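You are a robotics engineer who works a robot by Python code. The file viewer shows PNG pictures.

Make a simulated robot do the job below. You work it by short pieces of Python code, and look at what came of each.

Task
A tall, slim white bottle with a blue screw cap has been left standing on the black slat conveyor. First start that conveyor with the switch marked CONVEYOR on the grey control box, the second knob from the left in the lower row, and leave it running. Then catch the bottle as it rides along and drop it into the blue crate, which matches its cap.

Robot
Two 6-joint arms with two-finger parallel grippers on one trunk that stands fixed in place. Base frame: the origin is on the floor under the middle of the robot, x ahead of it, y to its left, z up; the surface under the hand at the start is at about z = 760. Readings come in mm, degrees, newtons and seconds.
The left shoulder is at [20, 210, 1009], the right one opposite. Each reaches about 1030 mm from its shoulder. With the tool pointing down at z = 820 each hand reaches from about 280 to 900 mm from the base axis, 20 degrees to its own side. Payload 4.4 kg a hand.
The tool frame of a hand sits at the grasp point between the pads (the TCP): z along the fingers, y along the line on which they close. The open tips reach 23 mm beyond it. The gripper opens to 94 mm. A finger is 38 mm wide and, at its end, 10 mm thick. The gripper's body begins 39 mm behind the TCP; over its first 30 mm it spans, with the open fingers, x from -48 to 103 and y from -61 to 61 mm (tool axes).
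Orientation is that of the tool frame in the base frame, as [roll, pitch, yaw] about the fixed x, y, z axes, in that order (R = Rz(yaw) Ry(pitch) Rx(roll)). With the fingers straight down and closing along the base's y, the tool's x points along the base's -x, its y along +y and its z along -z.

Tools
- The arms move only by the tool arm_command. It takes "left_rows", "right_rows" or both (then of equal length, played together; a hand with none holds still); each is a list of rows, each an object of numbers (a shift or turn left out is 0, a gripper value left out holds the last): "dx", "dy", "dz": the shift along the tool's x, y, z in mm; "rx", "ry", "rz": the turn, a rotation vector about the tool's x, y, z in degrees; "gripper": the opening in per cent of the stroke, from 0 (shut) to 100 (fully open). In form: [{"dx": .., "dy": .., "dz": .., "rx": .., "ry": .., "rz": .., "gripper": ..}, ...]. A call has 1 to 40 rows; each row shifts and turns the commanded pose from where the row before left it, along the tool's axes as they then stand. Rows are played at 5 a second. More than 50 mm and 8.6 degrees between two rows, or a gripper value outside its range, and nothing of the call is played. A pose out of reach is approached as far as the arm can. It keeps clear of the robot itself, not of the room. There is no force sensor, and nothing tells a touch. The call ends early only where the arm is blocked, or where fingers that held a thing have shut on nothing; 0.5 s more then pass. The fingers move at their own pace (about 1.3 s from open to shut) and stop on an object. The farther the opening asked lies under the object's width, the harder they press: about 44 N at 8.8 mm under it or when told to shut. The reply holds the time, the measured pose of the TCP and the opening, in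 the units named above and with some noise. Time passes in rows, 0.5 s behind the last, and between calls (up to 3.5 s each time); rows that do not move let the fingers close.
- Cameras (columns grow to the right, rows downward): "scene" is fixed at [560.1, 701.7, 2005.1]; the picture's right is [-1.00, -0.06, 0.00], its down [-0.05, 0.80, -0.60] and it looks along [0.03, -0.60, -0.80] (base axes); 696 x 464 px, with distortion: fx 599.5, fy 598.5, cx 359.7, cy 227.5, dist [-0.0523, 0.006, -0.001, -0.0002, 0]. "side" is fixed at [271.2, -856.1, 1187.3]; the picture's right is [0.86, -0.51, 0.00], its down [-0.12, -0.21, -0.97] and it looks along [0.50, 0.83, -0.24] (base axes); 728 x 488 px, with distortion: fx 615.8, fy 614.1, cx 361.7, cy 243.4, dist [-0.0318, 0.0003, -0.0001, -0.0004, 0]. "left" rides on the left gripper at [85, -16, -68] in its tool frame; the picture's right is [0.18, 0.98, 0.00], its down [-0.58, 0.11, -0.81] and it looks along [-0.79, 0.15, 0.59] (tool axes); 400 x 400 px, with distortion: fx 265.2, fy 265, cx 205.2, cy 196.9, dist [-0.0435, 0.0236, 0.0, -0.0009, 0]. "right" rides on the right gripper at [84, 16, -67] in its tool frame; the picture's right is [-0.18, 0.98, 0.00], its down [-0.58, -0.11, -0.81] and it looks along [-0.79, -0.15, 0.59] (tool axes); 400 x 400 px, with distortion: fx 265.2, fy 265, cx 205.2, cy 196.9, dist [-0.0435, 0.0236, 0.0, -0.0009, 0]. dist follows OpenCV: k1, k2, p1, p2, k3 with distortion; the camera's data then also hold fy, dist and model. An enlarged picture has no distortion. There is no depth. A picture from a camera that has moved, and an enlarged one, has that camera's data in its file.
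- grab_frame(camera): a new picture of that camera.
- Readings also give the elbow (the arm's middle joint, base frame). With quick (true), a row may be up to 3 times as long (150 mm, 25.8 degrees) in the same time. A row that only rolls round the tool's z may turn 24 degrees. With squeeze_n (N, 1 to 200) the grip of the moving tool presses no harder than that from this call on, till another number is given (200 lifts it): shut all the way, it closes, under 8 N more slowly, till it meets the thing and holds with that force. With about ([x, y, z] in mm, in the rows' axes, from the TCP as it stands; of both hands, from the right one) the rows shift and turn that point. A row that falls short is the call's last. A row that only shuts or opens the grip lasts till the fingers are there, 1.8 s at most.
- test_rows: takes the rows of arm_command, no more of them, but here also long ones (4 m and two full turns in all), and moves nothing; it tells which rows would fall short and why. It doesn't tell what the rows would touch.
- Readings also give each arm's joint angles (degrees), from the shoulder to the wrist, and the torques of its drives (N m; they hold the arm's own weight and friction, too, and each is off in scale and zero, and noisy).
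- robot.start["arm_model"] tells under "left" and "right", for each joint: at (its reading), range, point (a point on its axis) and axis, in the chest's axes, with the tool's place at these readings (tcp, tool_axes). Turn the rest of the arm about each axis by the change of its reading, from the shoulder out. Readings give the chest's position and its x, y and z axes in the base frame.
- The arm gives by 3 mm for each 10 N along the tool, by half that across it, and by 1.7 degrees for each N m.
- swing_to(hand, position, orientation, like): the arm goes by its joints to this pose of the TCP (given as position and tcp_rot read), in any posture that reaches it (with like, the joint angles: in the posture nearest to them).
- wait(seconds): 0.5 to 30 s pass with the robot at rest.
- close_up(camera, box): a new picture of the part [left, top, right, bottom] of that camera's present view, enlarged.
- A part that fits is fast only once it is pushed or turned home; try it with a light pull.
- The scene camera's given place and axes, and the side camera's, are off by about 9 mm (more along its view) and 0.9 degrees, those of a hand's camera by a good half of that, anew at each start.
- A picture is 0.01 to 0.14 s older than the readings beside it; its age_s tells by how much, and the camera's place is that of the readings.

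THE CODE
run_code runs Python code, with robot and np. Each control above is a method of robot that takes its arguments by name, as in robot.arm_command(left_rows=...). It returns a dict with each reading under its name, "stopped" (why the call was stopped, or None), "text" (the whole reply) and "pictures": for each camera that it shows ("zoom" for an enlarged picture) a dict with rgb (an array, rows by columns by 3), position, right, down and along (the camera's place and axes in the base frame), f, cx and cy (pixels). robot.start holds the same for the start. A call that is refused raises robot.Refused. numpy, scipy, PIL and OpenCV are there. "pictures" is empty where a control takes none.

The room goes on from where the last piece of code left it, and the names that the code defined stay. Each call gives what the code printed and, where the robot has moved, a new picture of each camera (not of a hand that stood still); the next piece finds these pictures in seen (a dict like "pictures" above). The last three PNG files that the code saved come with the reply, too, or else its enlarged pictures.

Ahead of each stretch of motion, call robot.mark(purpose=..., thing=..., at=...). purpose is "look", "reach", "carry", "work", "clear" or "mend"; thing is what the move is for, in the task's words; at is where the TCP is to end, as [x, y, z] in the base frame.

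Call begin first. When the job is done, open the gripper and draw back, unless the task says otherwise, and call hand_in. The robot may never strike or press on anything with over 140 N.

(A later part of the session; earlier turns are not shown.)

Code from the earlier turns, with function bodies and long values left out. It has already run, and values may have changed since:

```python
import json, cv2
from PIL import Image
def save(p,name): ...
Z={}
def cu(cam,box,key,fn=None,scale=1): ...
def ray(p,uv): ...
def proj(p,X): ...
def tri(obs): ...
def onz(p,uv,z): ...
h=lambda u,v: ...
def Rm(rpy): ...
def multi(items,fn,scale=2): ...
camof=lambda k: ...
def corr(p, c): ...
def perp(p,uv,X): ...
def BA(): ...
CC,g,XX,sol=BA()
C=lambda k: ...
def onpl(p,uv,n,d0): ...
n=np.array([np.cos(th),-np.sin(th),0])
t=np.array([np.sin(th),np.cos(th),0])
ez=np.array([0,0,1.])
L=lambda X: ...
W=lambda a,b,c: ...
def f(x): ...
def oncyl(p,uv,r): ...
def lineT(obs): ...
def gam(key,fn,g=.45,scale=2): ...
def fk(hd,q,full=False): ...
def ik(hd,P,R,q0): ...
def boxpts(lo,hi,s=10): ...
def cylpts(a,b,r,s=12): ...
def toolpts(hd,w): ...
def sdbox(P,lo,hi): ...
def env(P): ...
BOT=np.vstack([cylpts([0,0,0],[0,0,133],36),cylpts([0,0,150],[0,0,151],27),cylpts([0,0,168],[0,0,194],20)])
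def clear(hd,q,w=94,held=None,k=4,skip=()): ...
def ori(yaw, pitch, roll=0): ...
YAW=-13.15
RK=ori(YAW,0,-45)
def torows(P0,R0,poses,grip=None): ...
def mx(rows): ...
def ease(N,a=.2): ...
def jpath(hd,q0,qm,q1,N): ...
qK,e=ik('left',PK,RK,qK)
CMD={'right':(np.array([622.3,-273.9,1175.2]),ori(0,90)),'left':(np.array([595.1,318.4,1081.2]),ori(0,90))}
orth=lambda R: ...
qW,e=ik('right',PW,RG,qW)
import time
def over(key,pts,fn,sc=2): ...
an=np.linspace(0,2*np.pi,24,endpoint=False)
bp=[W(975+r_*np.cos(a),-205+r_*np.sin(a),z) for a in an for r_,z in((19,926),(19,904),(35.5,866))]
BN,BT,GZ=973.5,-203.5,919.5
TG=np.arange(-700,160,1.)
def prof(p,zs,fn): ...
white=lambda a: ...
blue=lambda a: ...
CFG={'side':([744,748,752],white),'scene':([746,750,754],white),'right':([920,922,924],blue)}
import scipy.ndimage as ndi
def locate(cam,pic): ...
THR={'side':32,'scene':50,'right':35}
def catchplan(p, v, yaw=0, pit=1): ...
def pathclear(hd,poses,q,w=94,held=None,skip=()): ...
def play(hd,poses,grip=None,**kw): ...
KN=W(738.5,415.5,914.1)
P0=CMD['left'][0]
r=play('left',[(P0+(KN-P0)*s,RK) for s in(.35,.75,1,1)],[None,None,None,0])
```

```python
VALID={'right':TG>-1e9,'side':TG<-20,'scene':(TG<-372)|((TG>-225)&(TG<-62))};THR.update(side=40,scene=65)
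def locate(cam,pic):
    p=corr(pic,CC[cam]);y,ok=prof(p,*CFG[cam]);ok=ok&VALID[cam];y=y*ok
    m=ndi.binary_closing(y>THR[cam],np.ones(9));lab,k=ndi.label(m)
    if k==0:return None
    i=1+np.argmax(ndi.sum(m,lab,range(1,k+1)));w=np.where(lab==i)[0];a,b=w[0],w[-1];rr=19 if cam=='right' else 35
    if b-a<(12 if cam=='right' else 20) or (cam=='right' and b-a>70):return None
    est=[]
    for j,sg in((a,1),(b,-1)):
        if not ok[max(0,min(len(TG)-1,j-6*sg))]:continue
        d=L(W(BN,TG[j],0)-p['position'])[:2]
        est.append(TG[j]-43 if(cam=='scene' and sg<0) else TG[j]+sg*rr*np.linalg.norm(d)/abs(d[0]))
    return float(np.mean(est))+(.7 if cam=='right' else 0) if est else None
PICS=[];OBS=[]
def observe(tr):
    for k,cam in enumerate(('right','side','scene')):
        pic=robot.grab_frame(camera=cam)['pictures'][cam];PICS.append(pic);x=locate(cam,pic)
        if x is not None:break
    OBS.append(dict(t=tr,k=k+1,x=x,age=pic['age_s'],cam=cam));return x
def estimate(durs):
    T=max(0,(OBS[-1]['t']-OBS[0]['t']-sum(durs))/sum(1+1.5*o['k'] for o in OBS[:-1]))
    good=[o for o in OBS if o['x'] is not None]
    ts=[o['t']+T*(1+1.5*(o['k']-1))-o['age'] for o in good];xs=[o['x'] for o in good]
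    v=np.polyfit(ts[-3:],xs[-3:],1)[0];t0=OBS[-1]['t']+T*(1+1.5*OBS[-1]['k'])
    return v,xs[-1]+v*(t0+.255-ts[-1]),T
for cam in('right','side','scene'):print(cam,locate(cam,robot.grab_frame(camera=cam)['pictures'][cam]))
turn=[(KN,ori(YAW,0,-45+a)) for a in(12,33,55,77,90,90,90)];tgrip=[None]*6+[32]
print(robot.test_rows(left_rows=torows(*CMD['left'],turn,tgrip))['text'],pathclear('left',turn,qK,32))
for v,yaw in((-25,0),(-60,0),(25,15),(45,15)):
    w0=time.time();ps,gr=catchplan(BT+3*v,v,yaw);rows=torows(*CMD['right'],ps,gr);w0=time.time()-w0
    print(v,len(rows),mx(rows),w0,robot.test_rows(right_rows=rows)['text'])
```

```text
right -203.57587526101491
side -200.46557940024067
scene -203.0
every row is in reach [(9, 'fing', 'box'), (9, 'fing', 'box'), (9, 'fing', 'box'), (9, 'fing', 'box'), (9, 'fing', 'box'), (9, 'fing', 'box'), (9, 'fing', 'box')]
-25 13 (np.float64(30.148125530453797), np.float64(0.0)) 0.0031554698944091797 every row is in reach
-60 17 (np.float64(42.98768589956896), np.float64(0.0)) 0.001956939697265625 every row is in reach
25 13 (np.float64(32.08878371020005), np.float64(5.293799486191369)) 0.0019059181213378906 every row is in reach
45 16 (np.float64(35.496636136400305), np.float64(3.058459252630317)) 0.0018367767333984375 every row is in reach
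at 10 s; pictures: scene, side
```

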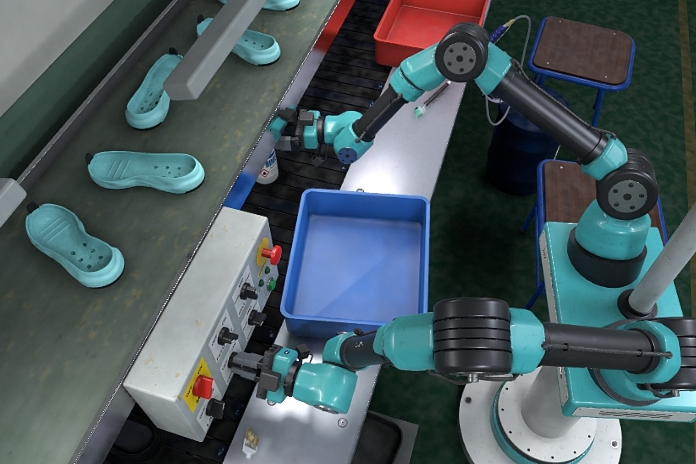

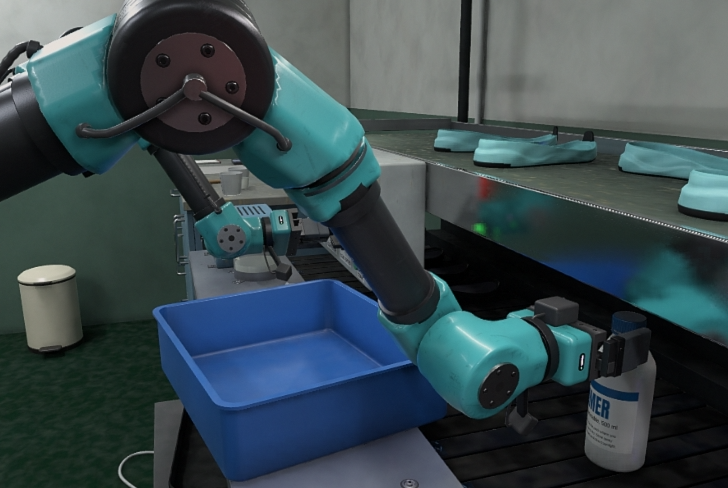

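```python
def catchplan(p,v,yaw=0,pit=1):
    e0=p-(-205);N1=int(np.clip(np.ceil((abs(e0)+abs(v)*.6)/32),2,9))
    while True:
        poses=[];grip=[]
        backs=(list(np.linspace(70,52,N1+1)[1:])+[30,10,-2] if v>0 else [70]*(N1-1)+[62,40,15,-2])+[-2]*7
        s=np.concatenate([ease(N1+1,.3),np.ones(12)])
        for k,b in enumerate(backs):
            j=k-N1;tau=.2*(k+1) if j<9 else .2*(k+.6)
            R=ori(yaw*s[k],1+(pit-1)*s[k]);z=GZ+{8:6,9:10}.get(j,0)
            poses.append((W(BN,p+v*tau-e0*(1-s[k]),z)-b*R[:,2],R));grip.append(0 if j==2 else None)
        if mx(torows(*CMD['right'],poses))[0]<49 or N1>20:return poses,grip
        N1+=1
fp=toolpts('right',94)['fing']
for v in(-80,-50,-30,-15,-6,6,15,30,50):
    p=BT+np.sign(v)*max(3*abs(v),115-2*abs(v));ps,gr=catchplan(p,v,15 if v>0 else 0);ps=[CMD['right']]+ps;d=[]
    for k in range(len(ps)-3):
        for a in np.linspace(0,1,6):
            X=(1-a)*(fp@ps[k][1].T+ps[k][0])+a*(fp@ps[k+1][1].T+ps[k+1][0])
            d.append(np.linalg.norm((X-W(BN,p+v*.2*(k+a),0))[:,:2],axis=1).min()-19)
    print(v,round(p),len(ps),'finger to cap',round(min(d),1),min(pathclear('right',ps,qW)))
```

```text
-80 -444 21 finger to cap 12.7 (-99, 'ik', 'ik')
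-50 -354 17 finger to cap 12.6 (11, 'body', 'rail')
-30 -294 15 finger to cap 12.6 (11, 'body', 'rail')
-15 -288 14 finger to cap 12.5 (11, 'body', 'rail')
-6 -306 15 finger to cap 12.6 (11, 'body', 'rail')
6 -100 15 finger to cap 27.9 (11, 'body', 'rail')
15 -118 14 finger to cap 27.2 (11, 'body', 'rail')
30 -114 15 finger to cap 28.0 (11, 'body', 'rail')
50 -54 17 finger to cap 28.0 (2, 'cam', 'crate')
at 10 s; pictures: none, as the robot has not moved
```

```python
fl=lambda X:[float(x) for x in X]
robot.mark(purpose='work',thing='CONVEYOR switch',at=fl(KN))
ra=play('left',turn,tgrip);observe(ra['t'])
PB=W(660,415.5,918);durs=[]
if ra['left_gripper_width']>20:
    robot.mark(purpose='clear',thing='CONVEYOR switch',at=fl(PB))
    P0,R0=CMD['left'];rb=play('left',[(P0+(PB-P0)*s,R0) for s in(.28,.75,1)]);durs.append(1.1)
else:
    rb=robot.wait(seconds=.8);durs.append(.8)
observe(rb['t']);v,p,T=estimate(durs);print(v,p,T)
while abs(v)>1.5 and abs(p-BT)+2*abs(v)<112 and len(durs)<6:
    d=float(np.clip((115-abs(p-BT)-2*abs(v))/abs(v)-2.5*T,.5,1.0 if len(durs)==1 else 6));d=round(d,1)
    rw=robot.wait(seconds=d);durs.append(d);observe(rw['t']);v,p,T=estimate(durs);print(d,v,p,T)
if abs(v)>1.5:
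    ps,gr=catchplan(p,v,15 if v>0 else 0)
    robot.mark(purpose='reach',thing='white bottle with blue cap',at=fl(ps[-1][0]))
    rc=play('right',ps,gr);print(rc['text'],L(np.array(rc['right_position'])),L(ps[-1][0]),len(ps))
print(OBS,ra['stopped'],ra['left_tcp_rot'],ra['left_position'],rb['stopped'])
```

```text
-8.930620611131902 -242.52172215349907 0.4000000000000005
1.0 -8.87202357927067 -260.08603084892513 0.40000000000000024
3.6 -8.943295553157776 -301.49777478073696 0.39999999999999986
t: 24.7
left_position: [737.7, 253.8, 919.2]
left_tcp_rot: [89.8, 45.1, 76.5]
left_gripper_width: 30.1
left_joint angles: [4.6, 48.7, 0.0, 113.4, -18.5, -68.6, -59.0]
left_joint torques: [-9.39, -32.3, -3.4, -6.06, -0.27, -0.76, -0.36]
left_elbow: [394.3, 335.8, 1258.9]
right_position: [877.0, -537.9, 928.7]
right_tcp_rot: [175.5, 89.1, 175.4]
right_gripper_width: 36.5
right_joint angles: [21.7, 57.9, 0.0, 71.3, -32.1, -43.1, 4.3]
right_joint torques: [-15.47, -46.34, -0.09, -9.93, -0.82, -1.73, -0.04]
right_elbow: [408.2, -428.5, 1154.9]
right joints allow a turn about the tool's z of: [160.0, -170.0]
chest position: [-0.2, 0.5, 1008.5]
chest axes: [[1.0, 0.0, -0.0001], [0.0, 1.0, 0.0], [0.0001, 0.0, 1.0]] [ 976.38 -324.28  928.7 ] [ 975.45 -325.37  929.47] 14
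[{'t': 11.7, 'k': 1, 'x': -215.37263549565802, 'age': 0.085, 'cam': 'right'}, {'t': 13.8, 'k': 1, 'x': -234.0465631935349, 'age': 0.094, 'cam': 'right'}, {'t': 15.8, 'k': 1, 'x': -251.76407273156923, 'age': 0.083, 'cam': 'right'}, {'t': 20.4, 'k': 1, 'x': -293.0821336652155, 'age': 0.086, 'cam': 'right'}] None [89.8, 45.1, 76.5] [813.9, 236.4, 914.7] None
at 25 s; pictures: scene, right, left, side
```

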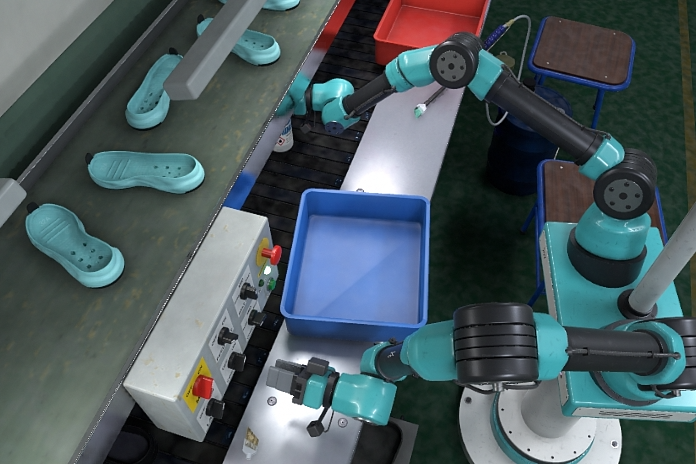

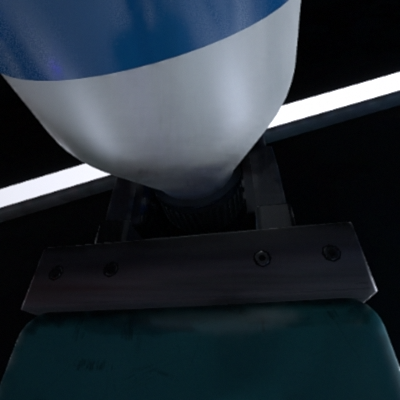

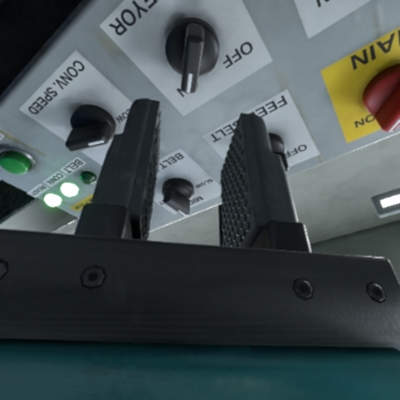

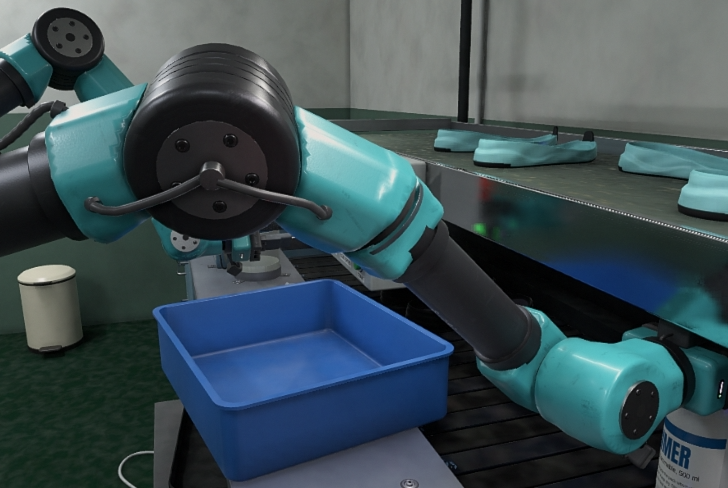

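```python
from scipy.interpolate import BSpline
P0,R0=CMD['right']
held=(BOT+[0,0,-186.5]+2*R0[:,2])@R0
def spl(ctrl,N,a=.15):
    c=np.array(ctrl,float);k=2;kn=np.r_[[0]*k,np.linspace(0,1,len(c)-k+1),[1]*k];u=np.linspace(0,1,600);X=BSpline(kn,c,k)(u)
    d=np.r_[0,np.cumsum(np.linalg.norm(np.diff(X[:,:3],axis=0),axis=1))];s=ease(N,a)*d[-1]
    return np.stack([np.interp(s,d,X[:,i]) for i in range(X.shape[1])],1)
PD=np.array([645,-110,954.])
ctrl=[[*P0,0],[*W(890,-318,931),0],[*W(808,-300,950),0],[*W(765,-235,1085),3],[648,-118,1095,10],[*PD,10]]
X=spl(ctrl,30);carry=[(x[:3],ori(x[3],1)) for x in X]
cl=pathclear('right',carry,np.array(rc['right_joint angles']),37,held,skip=[('bottle','slats')])
for x,c in zip(X,cl):print(x.round(),L(x[:3]).round(),c)
rows=torows(*CMD['right'],carry);print(mx(rows),robot.test_rows(right_rows=rows)['text'],ik('right',*carry[-1],qW))
# crate floor height from its inner edges
pass
```

```text
[ 873. -538.  930.    0.] [ 973. -325.  930.] (11, 'body', 'rail')
[ 865. -535.  930.    0.] [ 964. -324.  930.] (11, 'body', 'rail')
[ 851. -530.  930.    0.] [ 949. -323.  930.] (10, 'body', 'rail')
[ 831. -524.  931.    0.] [ 929. -321.  931.] (10, 'body', 'rail')
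[ 806. -515.  933.    0.] [ 902. -318.  933.] (9, 'body', 'rail')
[ 782. -505.  936.    0.] [ 876. -314.  936.] (29, 'body', 'rail')
[ 758. -495.  940.    0.] [ 850. -309.  940.] (31, 'fing', 'rail')
[ 737. -482.  951.    0.] [ 827. -302.  951.] (23, 'fing', 'rail')
[ 722. -469.  968.    0.] [ 810. -292.  968.] (27, 'fing', 'rail')
[ 713. -456.  989.    1.] [ 798. -282.  989.] (39, 'fing', 'rail')
[ 706. -443. 1011.    1.] [ 789. -271. 1011.] (48, 'fing', 'rail')
[ 702. -429. 1033.    2.] [ 781. -258. 1033.] (49, 'bottle', 'rail')
[ 697. -410. 1051.    3.] [ 772. -241. 1051.] (58, 'bottle', 'rail')
[ 692. -388. 1064.    3.] [ 762. -220. 1064.] (67, 'bottle', 'rail')
[ 687. -363. 1074.    4.] [ 752. -198. 1074.] (61, 'bottle', 'crate')
[ 682. -338. 1081.    5.] [ 741. -174. 1081.] (45, 'bottle', 'crate')
[ 678. -312. 1086.    5.] [ 731. -150. 1086.] (39, 'bottle', 'crate')
[ 674. -286. 1089.    6.] [ 721. -126. 1089.] (42, 'bottle', 'crate')
[ 670. -260. 1090.    7.] [ 711. -101. 1090.] (43, 'bottle', 'crate')
[ 666. -234. 1090.    7.] [ 701.  -76. 1090.] (43, 'bottle', 'crate')
[ 662. -208. 1086.    8.] [ 692.  -52. 1086.] (42, 'bottle', 'crate')
[ 658. -183. 1078.    8.] [ 682.  -29. 1078.] (51, 'bottle', 'crate')
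[ 654. -160. 1065.    9.] [ 673.   -7. 1065.] (66, 'bottle', 'crate')
[ 651. -141. 1047.    9.] [ 666.   11. 1047.] (67, 'bottle', 'crate')
[ 648. -127. 1025.   10.] [ 660.   24. 1025.] (70, 'bottle', 'crate')
[ 647. -117. 1000.   10.] [ 656.   33. 1000.] (50, 'bottle', 'cfloor')
[ 646. -113.  980.   10.] [655.  37. 980.] (30, 'bottle', 'cfloor')
[ 645. -111.  966.   10.] [654.  39. 966.] (15, 'bottle', 'cfloor')
[ 645. -110.  957.   10.] [653.  39. 957.] (6, 'bottle', 'cfloor')
[ 645. -110.  954.   10.] [653.  40. 954.] (3, 'bottle', 'cfloor')
(np.float64(26.53327552338761), np.float64(0.6751066582400147)) every row is in reach (array([-14.81,  46.6 ,   0.  , 126.19,   5.84, -78.48, -20.53]), np.float64(1.8400306477904851e-13))
at 30 s; pictures: scene, side
```

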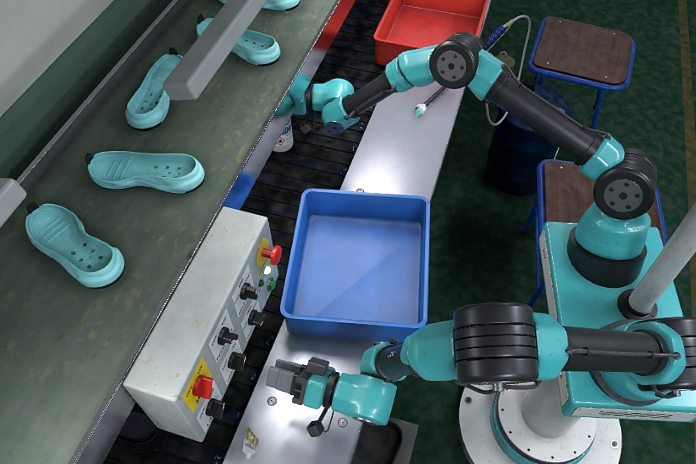

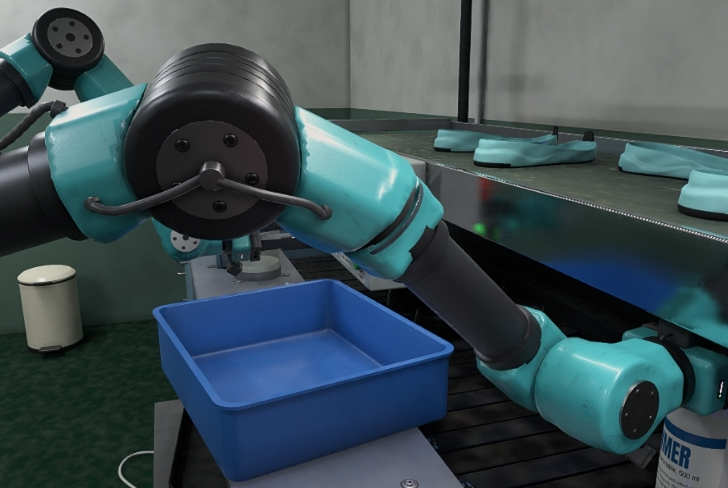

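```python
ctrl[1][2]=929.5;X=spl(ctrl,30);carry=[(x[:3],ori(x[3],1)) for x in X]
robot.mark(purpose='carry',thing='white bottle with blue cap, into the blue crate',at=fl(PD))
r=play('right',carry);print(r['text'])
cu('side',[130,190,490,430],'sd_d');gam('sd_d','a.png',.8)
cu('scene',[270,170,450,290],'sc_d');gam('sc_d','b.png',.9)
```

```text
t: 37.5
left_position: [737.7, 253.8, 919.2]
left_tcp_rot: [89.8, 45.1, 76.5]
left_gripper_width: 30.1
left_joint angles: [4.6, 48.7, 0.0, 113.4, -18.5, -68.6, -59.0]
left_joint torques: [-9.02, -32.38, -3.45, -5.97, -0.36, -0.82, -0.39]
left_elbow: [394.3, 335.8, 1258.9]
right_position: [645.3, -111.6, 954.3]
right_tcp_rot: [176.1, 88.9, -174.2]
right_gripper_width: 36.9
right_joint angles: [-15.0, 46.6, 0.0, 126.1, 6.3, -78.3, -20.5]
right_joint torques: [-12.19, -32.82, -0.7, -4.73, -0.67, -1.52, -0.04]
right_elbow: [374.6, -219.5, 1315.3]
right joints allow a turn about the tool's z of: [190.0, -150.0]
chest position: [-0.2, 0.5, 1008.5]
chest axes: [[1.0, 0.0, -0.0001], [0.0, 1.0, 0.0], [0.0001, 0.0, 1.0]]
sd_d 2.00 times; it has an f, cx and cy of its own (485, 728, 3) 1233.4 468.5 107.7
sc_d 3.82 times; it has an f, cx and cy of its own (460, 696, 3) 2287.4 346.8 220.0
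at 40 s; pictures: scene, right, side, a.png, b.png
```

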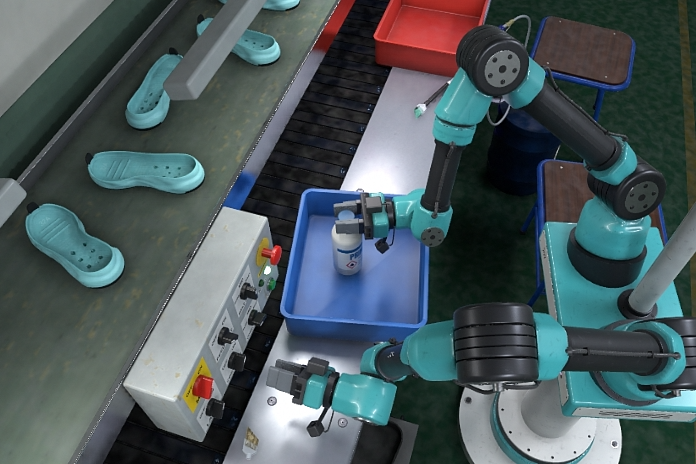

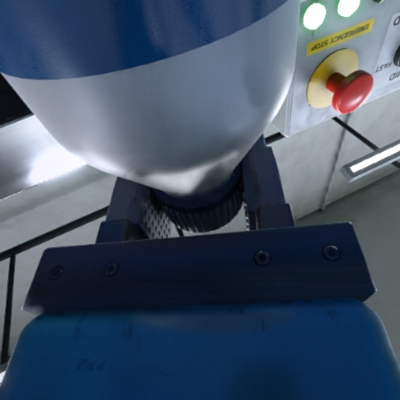

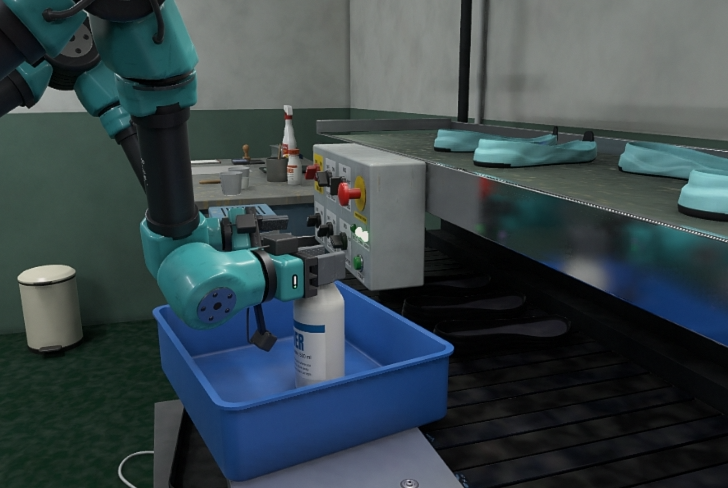

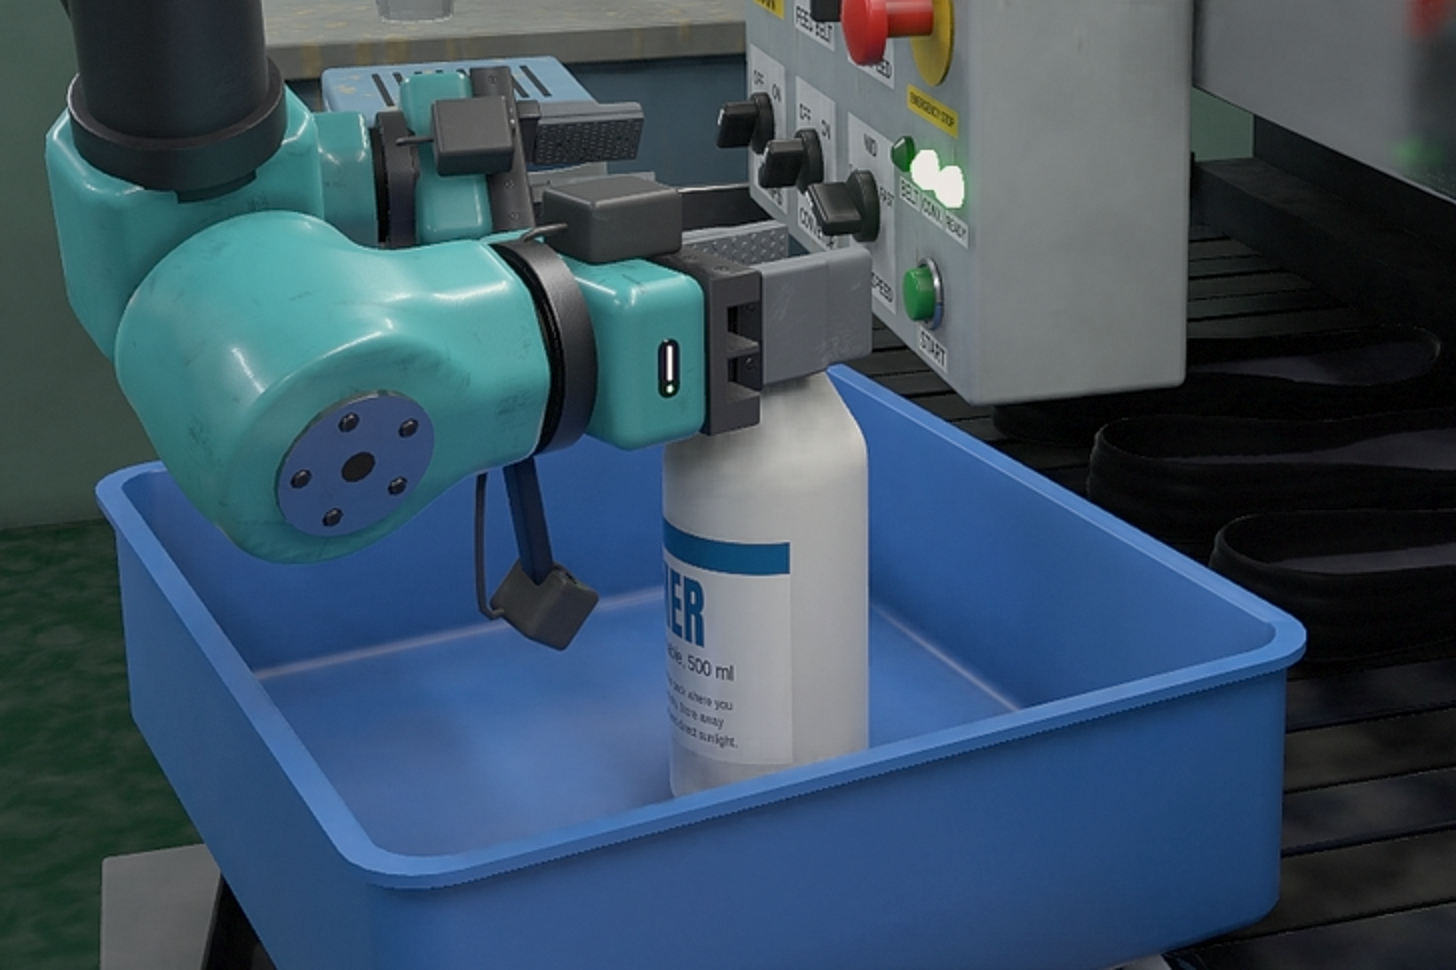

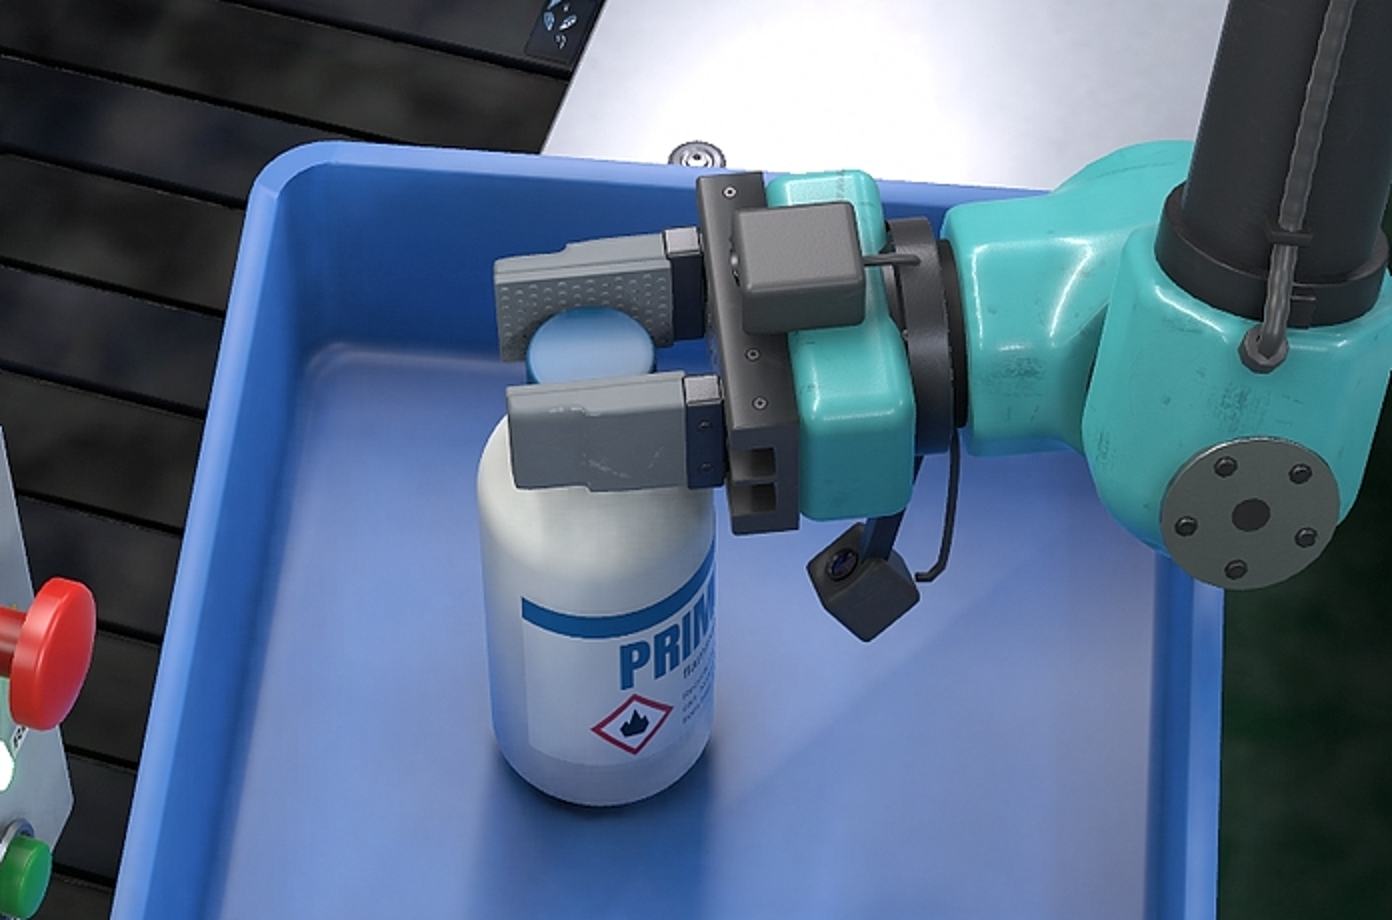

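```python
P0,R0=CMD['right'];PE=P0-3*ez;PF=PE+135*ez-75*R0[:,2]
back=[(x,R0) for x in spl([PE,PE+70*ez-12*R0[:,2],PF],6,.25)]
PL0,RL0=CMD['left'];lb=[(PL0+s*(-60*n+60*ez),RL0) for s in ease(6,.25)]
c1=pathclear('right',back,np.array(r['right_joint angles']));c2=pathclear('left',lb,np.array(r['left_joint angles']));print(c1,c2)
robot.mark(purpose='carry',thing='white bottle with blue cap, into the blue crate',at=fl(PE))
r=play('right',[(PE,R0)]*3,[None,None,100]);print(r['stopped'],r['right_position'],r['right_gripper_width'])
if r['stopped'] is None and min(c1+c2)[0]>15:
    robot.mark(purpose='clear',thing='white bottle in the blue crate',at=fl(PF))
    r=robot.arm_command(right_rows=torows(*CMD['right'],back),left_rows=torows(*CMD['left'],lb,[100]+[None]*5));print(r['text'])
    CMD['right']=back[-1];CMD['left']=lb[-1]
cu('side',[130,140,490,380],'sd_d');gam('sd_d','a.png',.8)
cu('scene',[150,170,450,440],'sc_d');gam('sc_d','b.png',.9)
```

```text
[(51, 'wrist', 'crate'), (59, 'cam', 'crate'), (66, 'cam', 'crate'), (77, 'cam', 'crate'), (91, 'cam', 'crate'), (97, 'cam', 'crate')] [(36, 'cam', 'shelf'), (49, 'cam', 'shelf'), (62, 'cam', 'shelf'), (74, 'cam', 'cup'), (83, 'cam', 'cup'), (86, 'cam', 'cup')]
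None [646.4, -110.3, 951.4] 93.5
t: 44.1
left_position: [677.7, 268.0, 978.1]
left_tcp_rot: [89.8, 45.1, 76.6]
left_gripper_width: 94.3
left_joint angles: [4.3, 38.5, 0.0, 124.3, -18.0, -69.2, -59.3]
left_joint torques: [-7.84, -28.51, -3.44, -6.24, -0.33, -0.87, -0.4]
left_elbow: [341.4, 349.8, 1320.4]
right_position: [569.4, -122.3, 1090.2]
right_tcp_rot: [175.7, 88.9, -174.5]
right_gripper_width: 93.5
right_joint angles: [-22.5, 25.9, 0.0, 135.9, 14.7, -68.0, -24.3]
right_joint torques: [-8.98, -21.06, -0.57, -5.82, -0.54, -1.04, -0.04]
right_elbow: [241.8, -261.4, 1419.4]
left joints allow a turn about the tool's z of: [110.0, -230.0]
right joints allow a turn about the tool's z of: [190.0, -140.0]
chest position: [-0.5, 0.5, 1008.5]
chest axes: [[1.0, 0.0, 0.0001], [0.0, 1.0, 0.0], [-0.0001, 0.0, 1.0]]
sd_d 2.01 times; it has an f, cx and cy of its own (485, 728, 3) 1235.0 468.5 208.9
sc_d 1.68 times; it has an f, cx and cy of its own (460, 696, 3) 1006.5 449.8 97.0
at 46 s; pictures: scene, right, left, side, a.png, b.png
```

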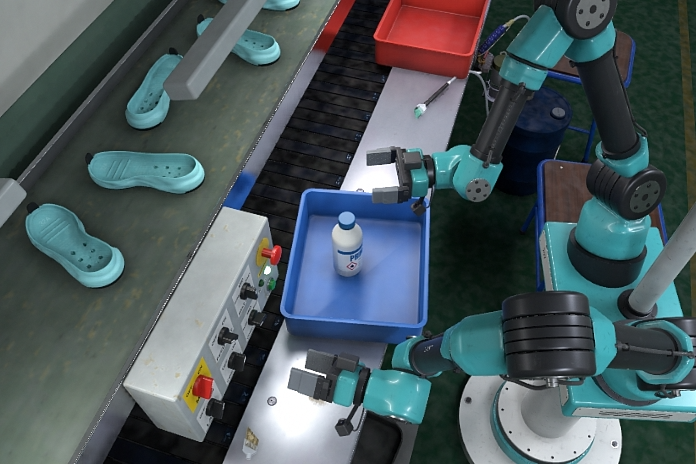

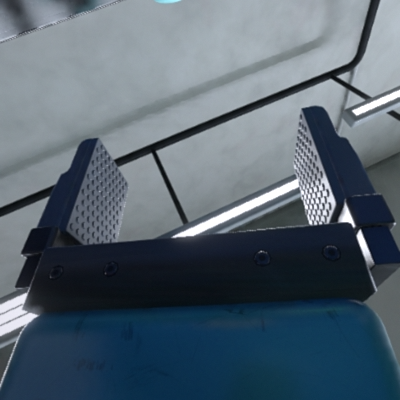

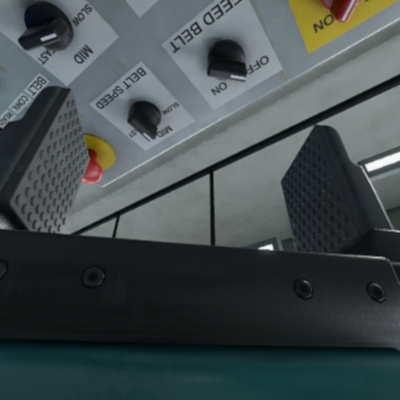

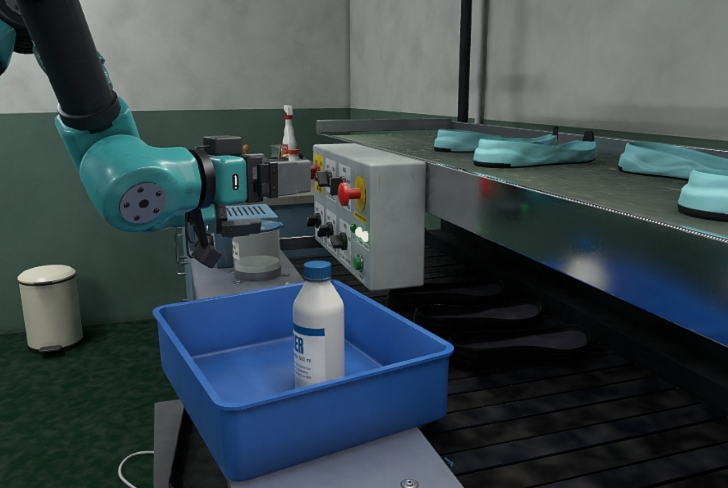

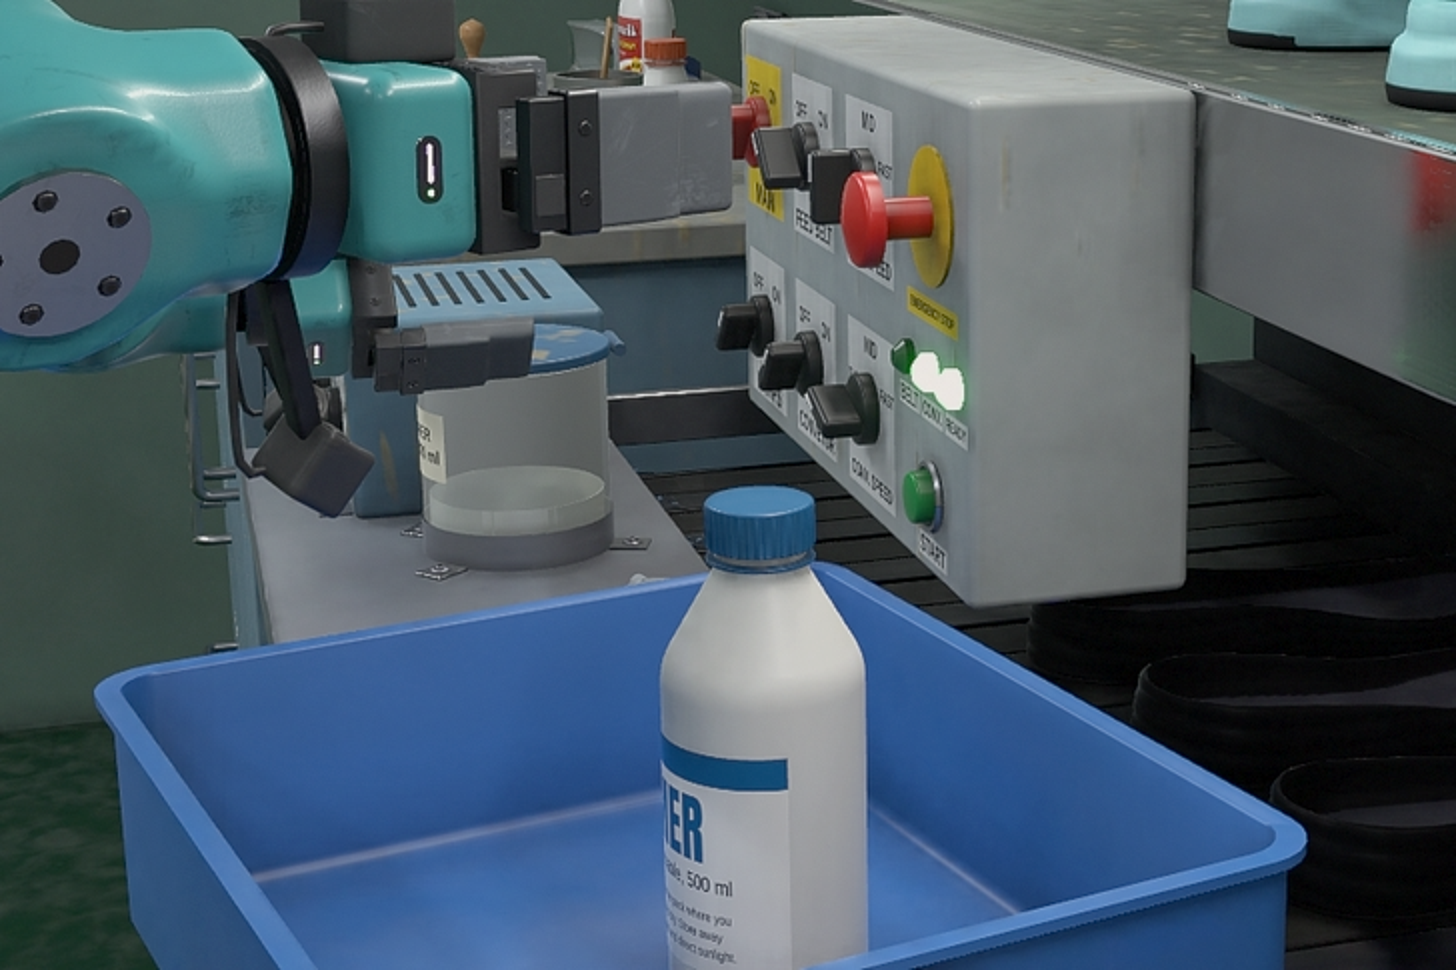

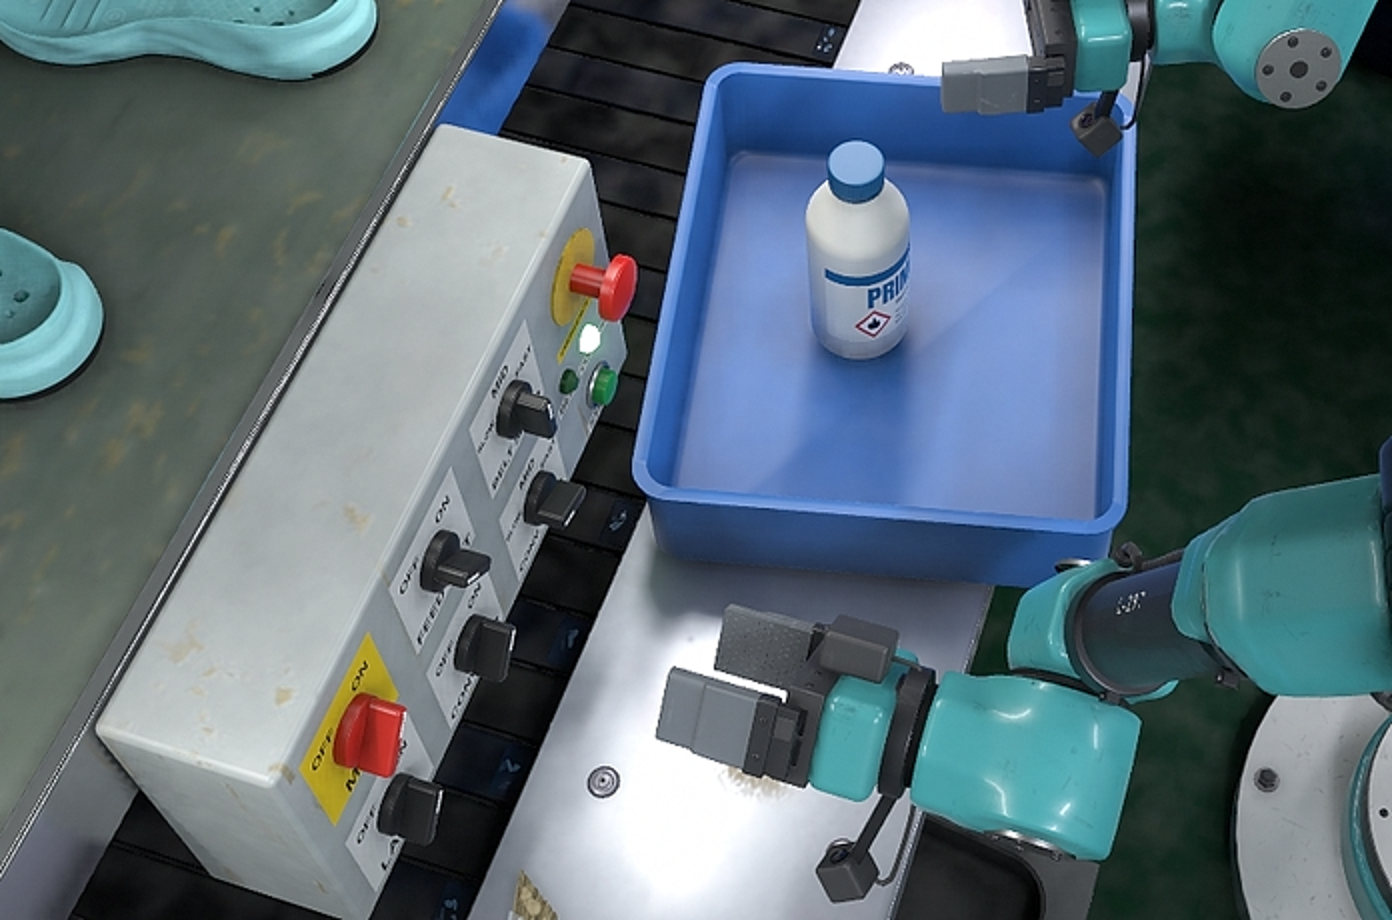

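Request:
hand_in()

```text
Handed in.
```

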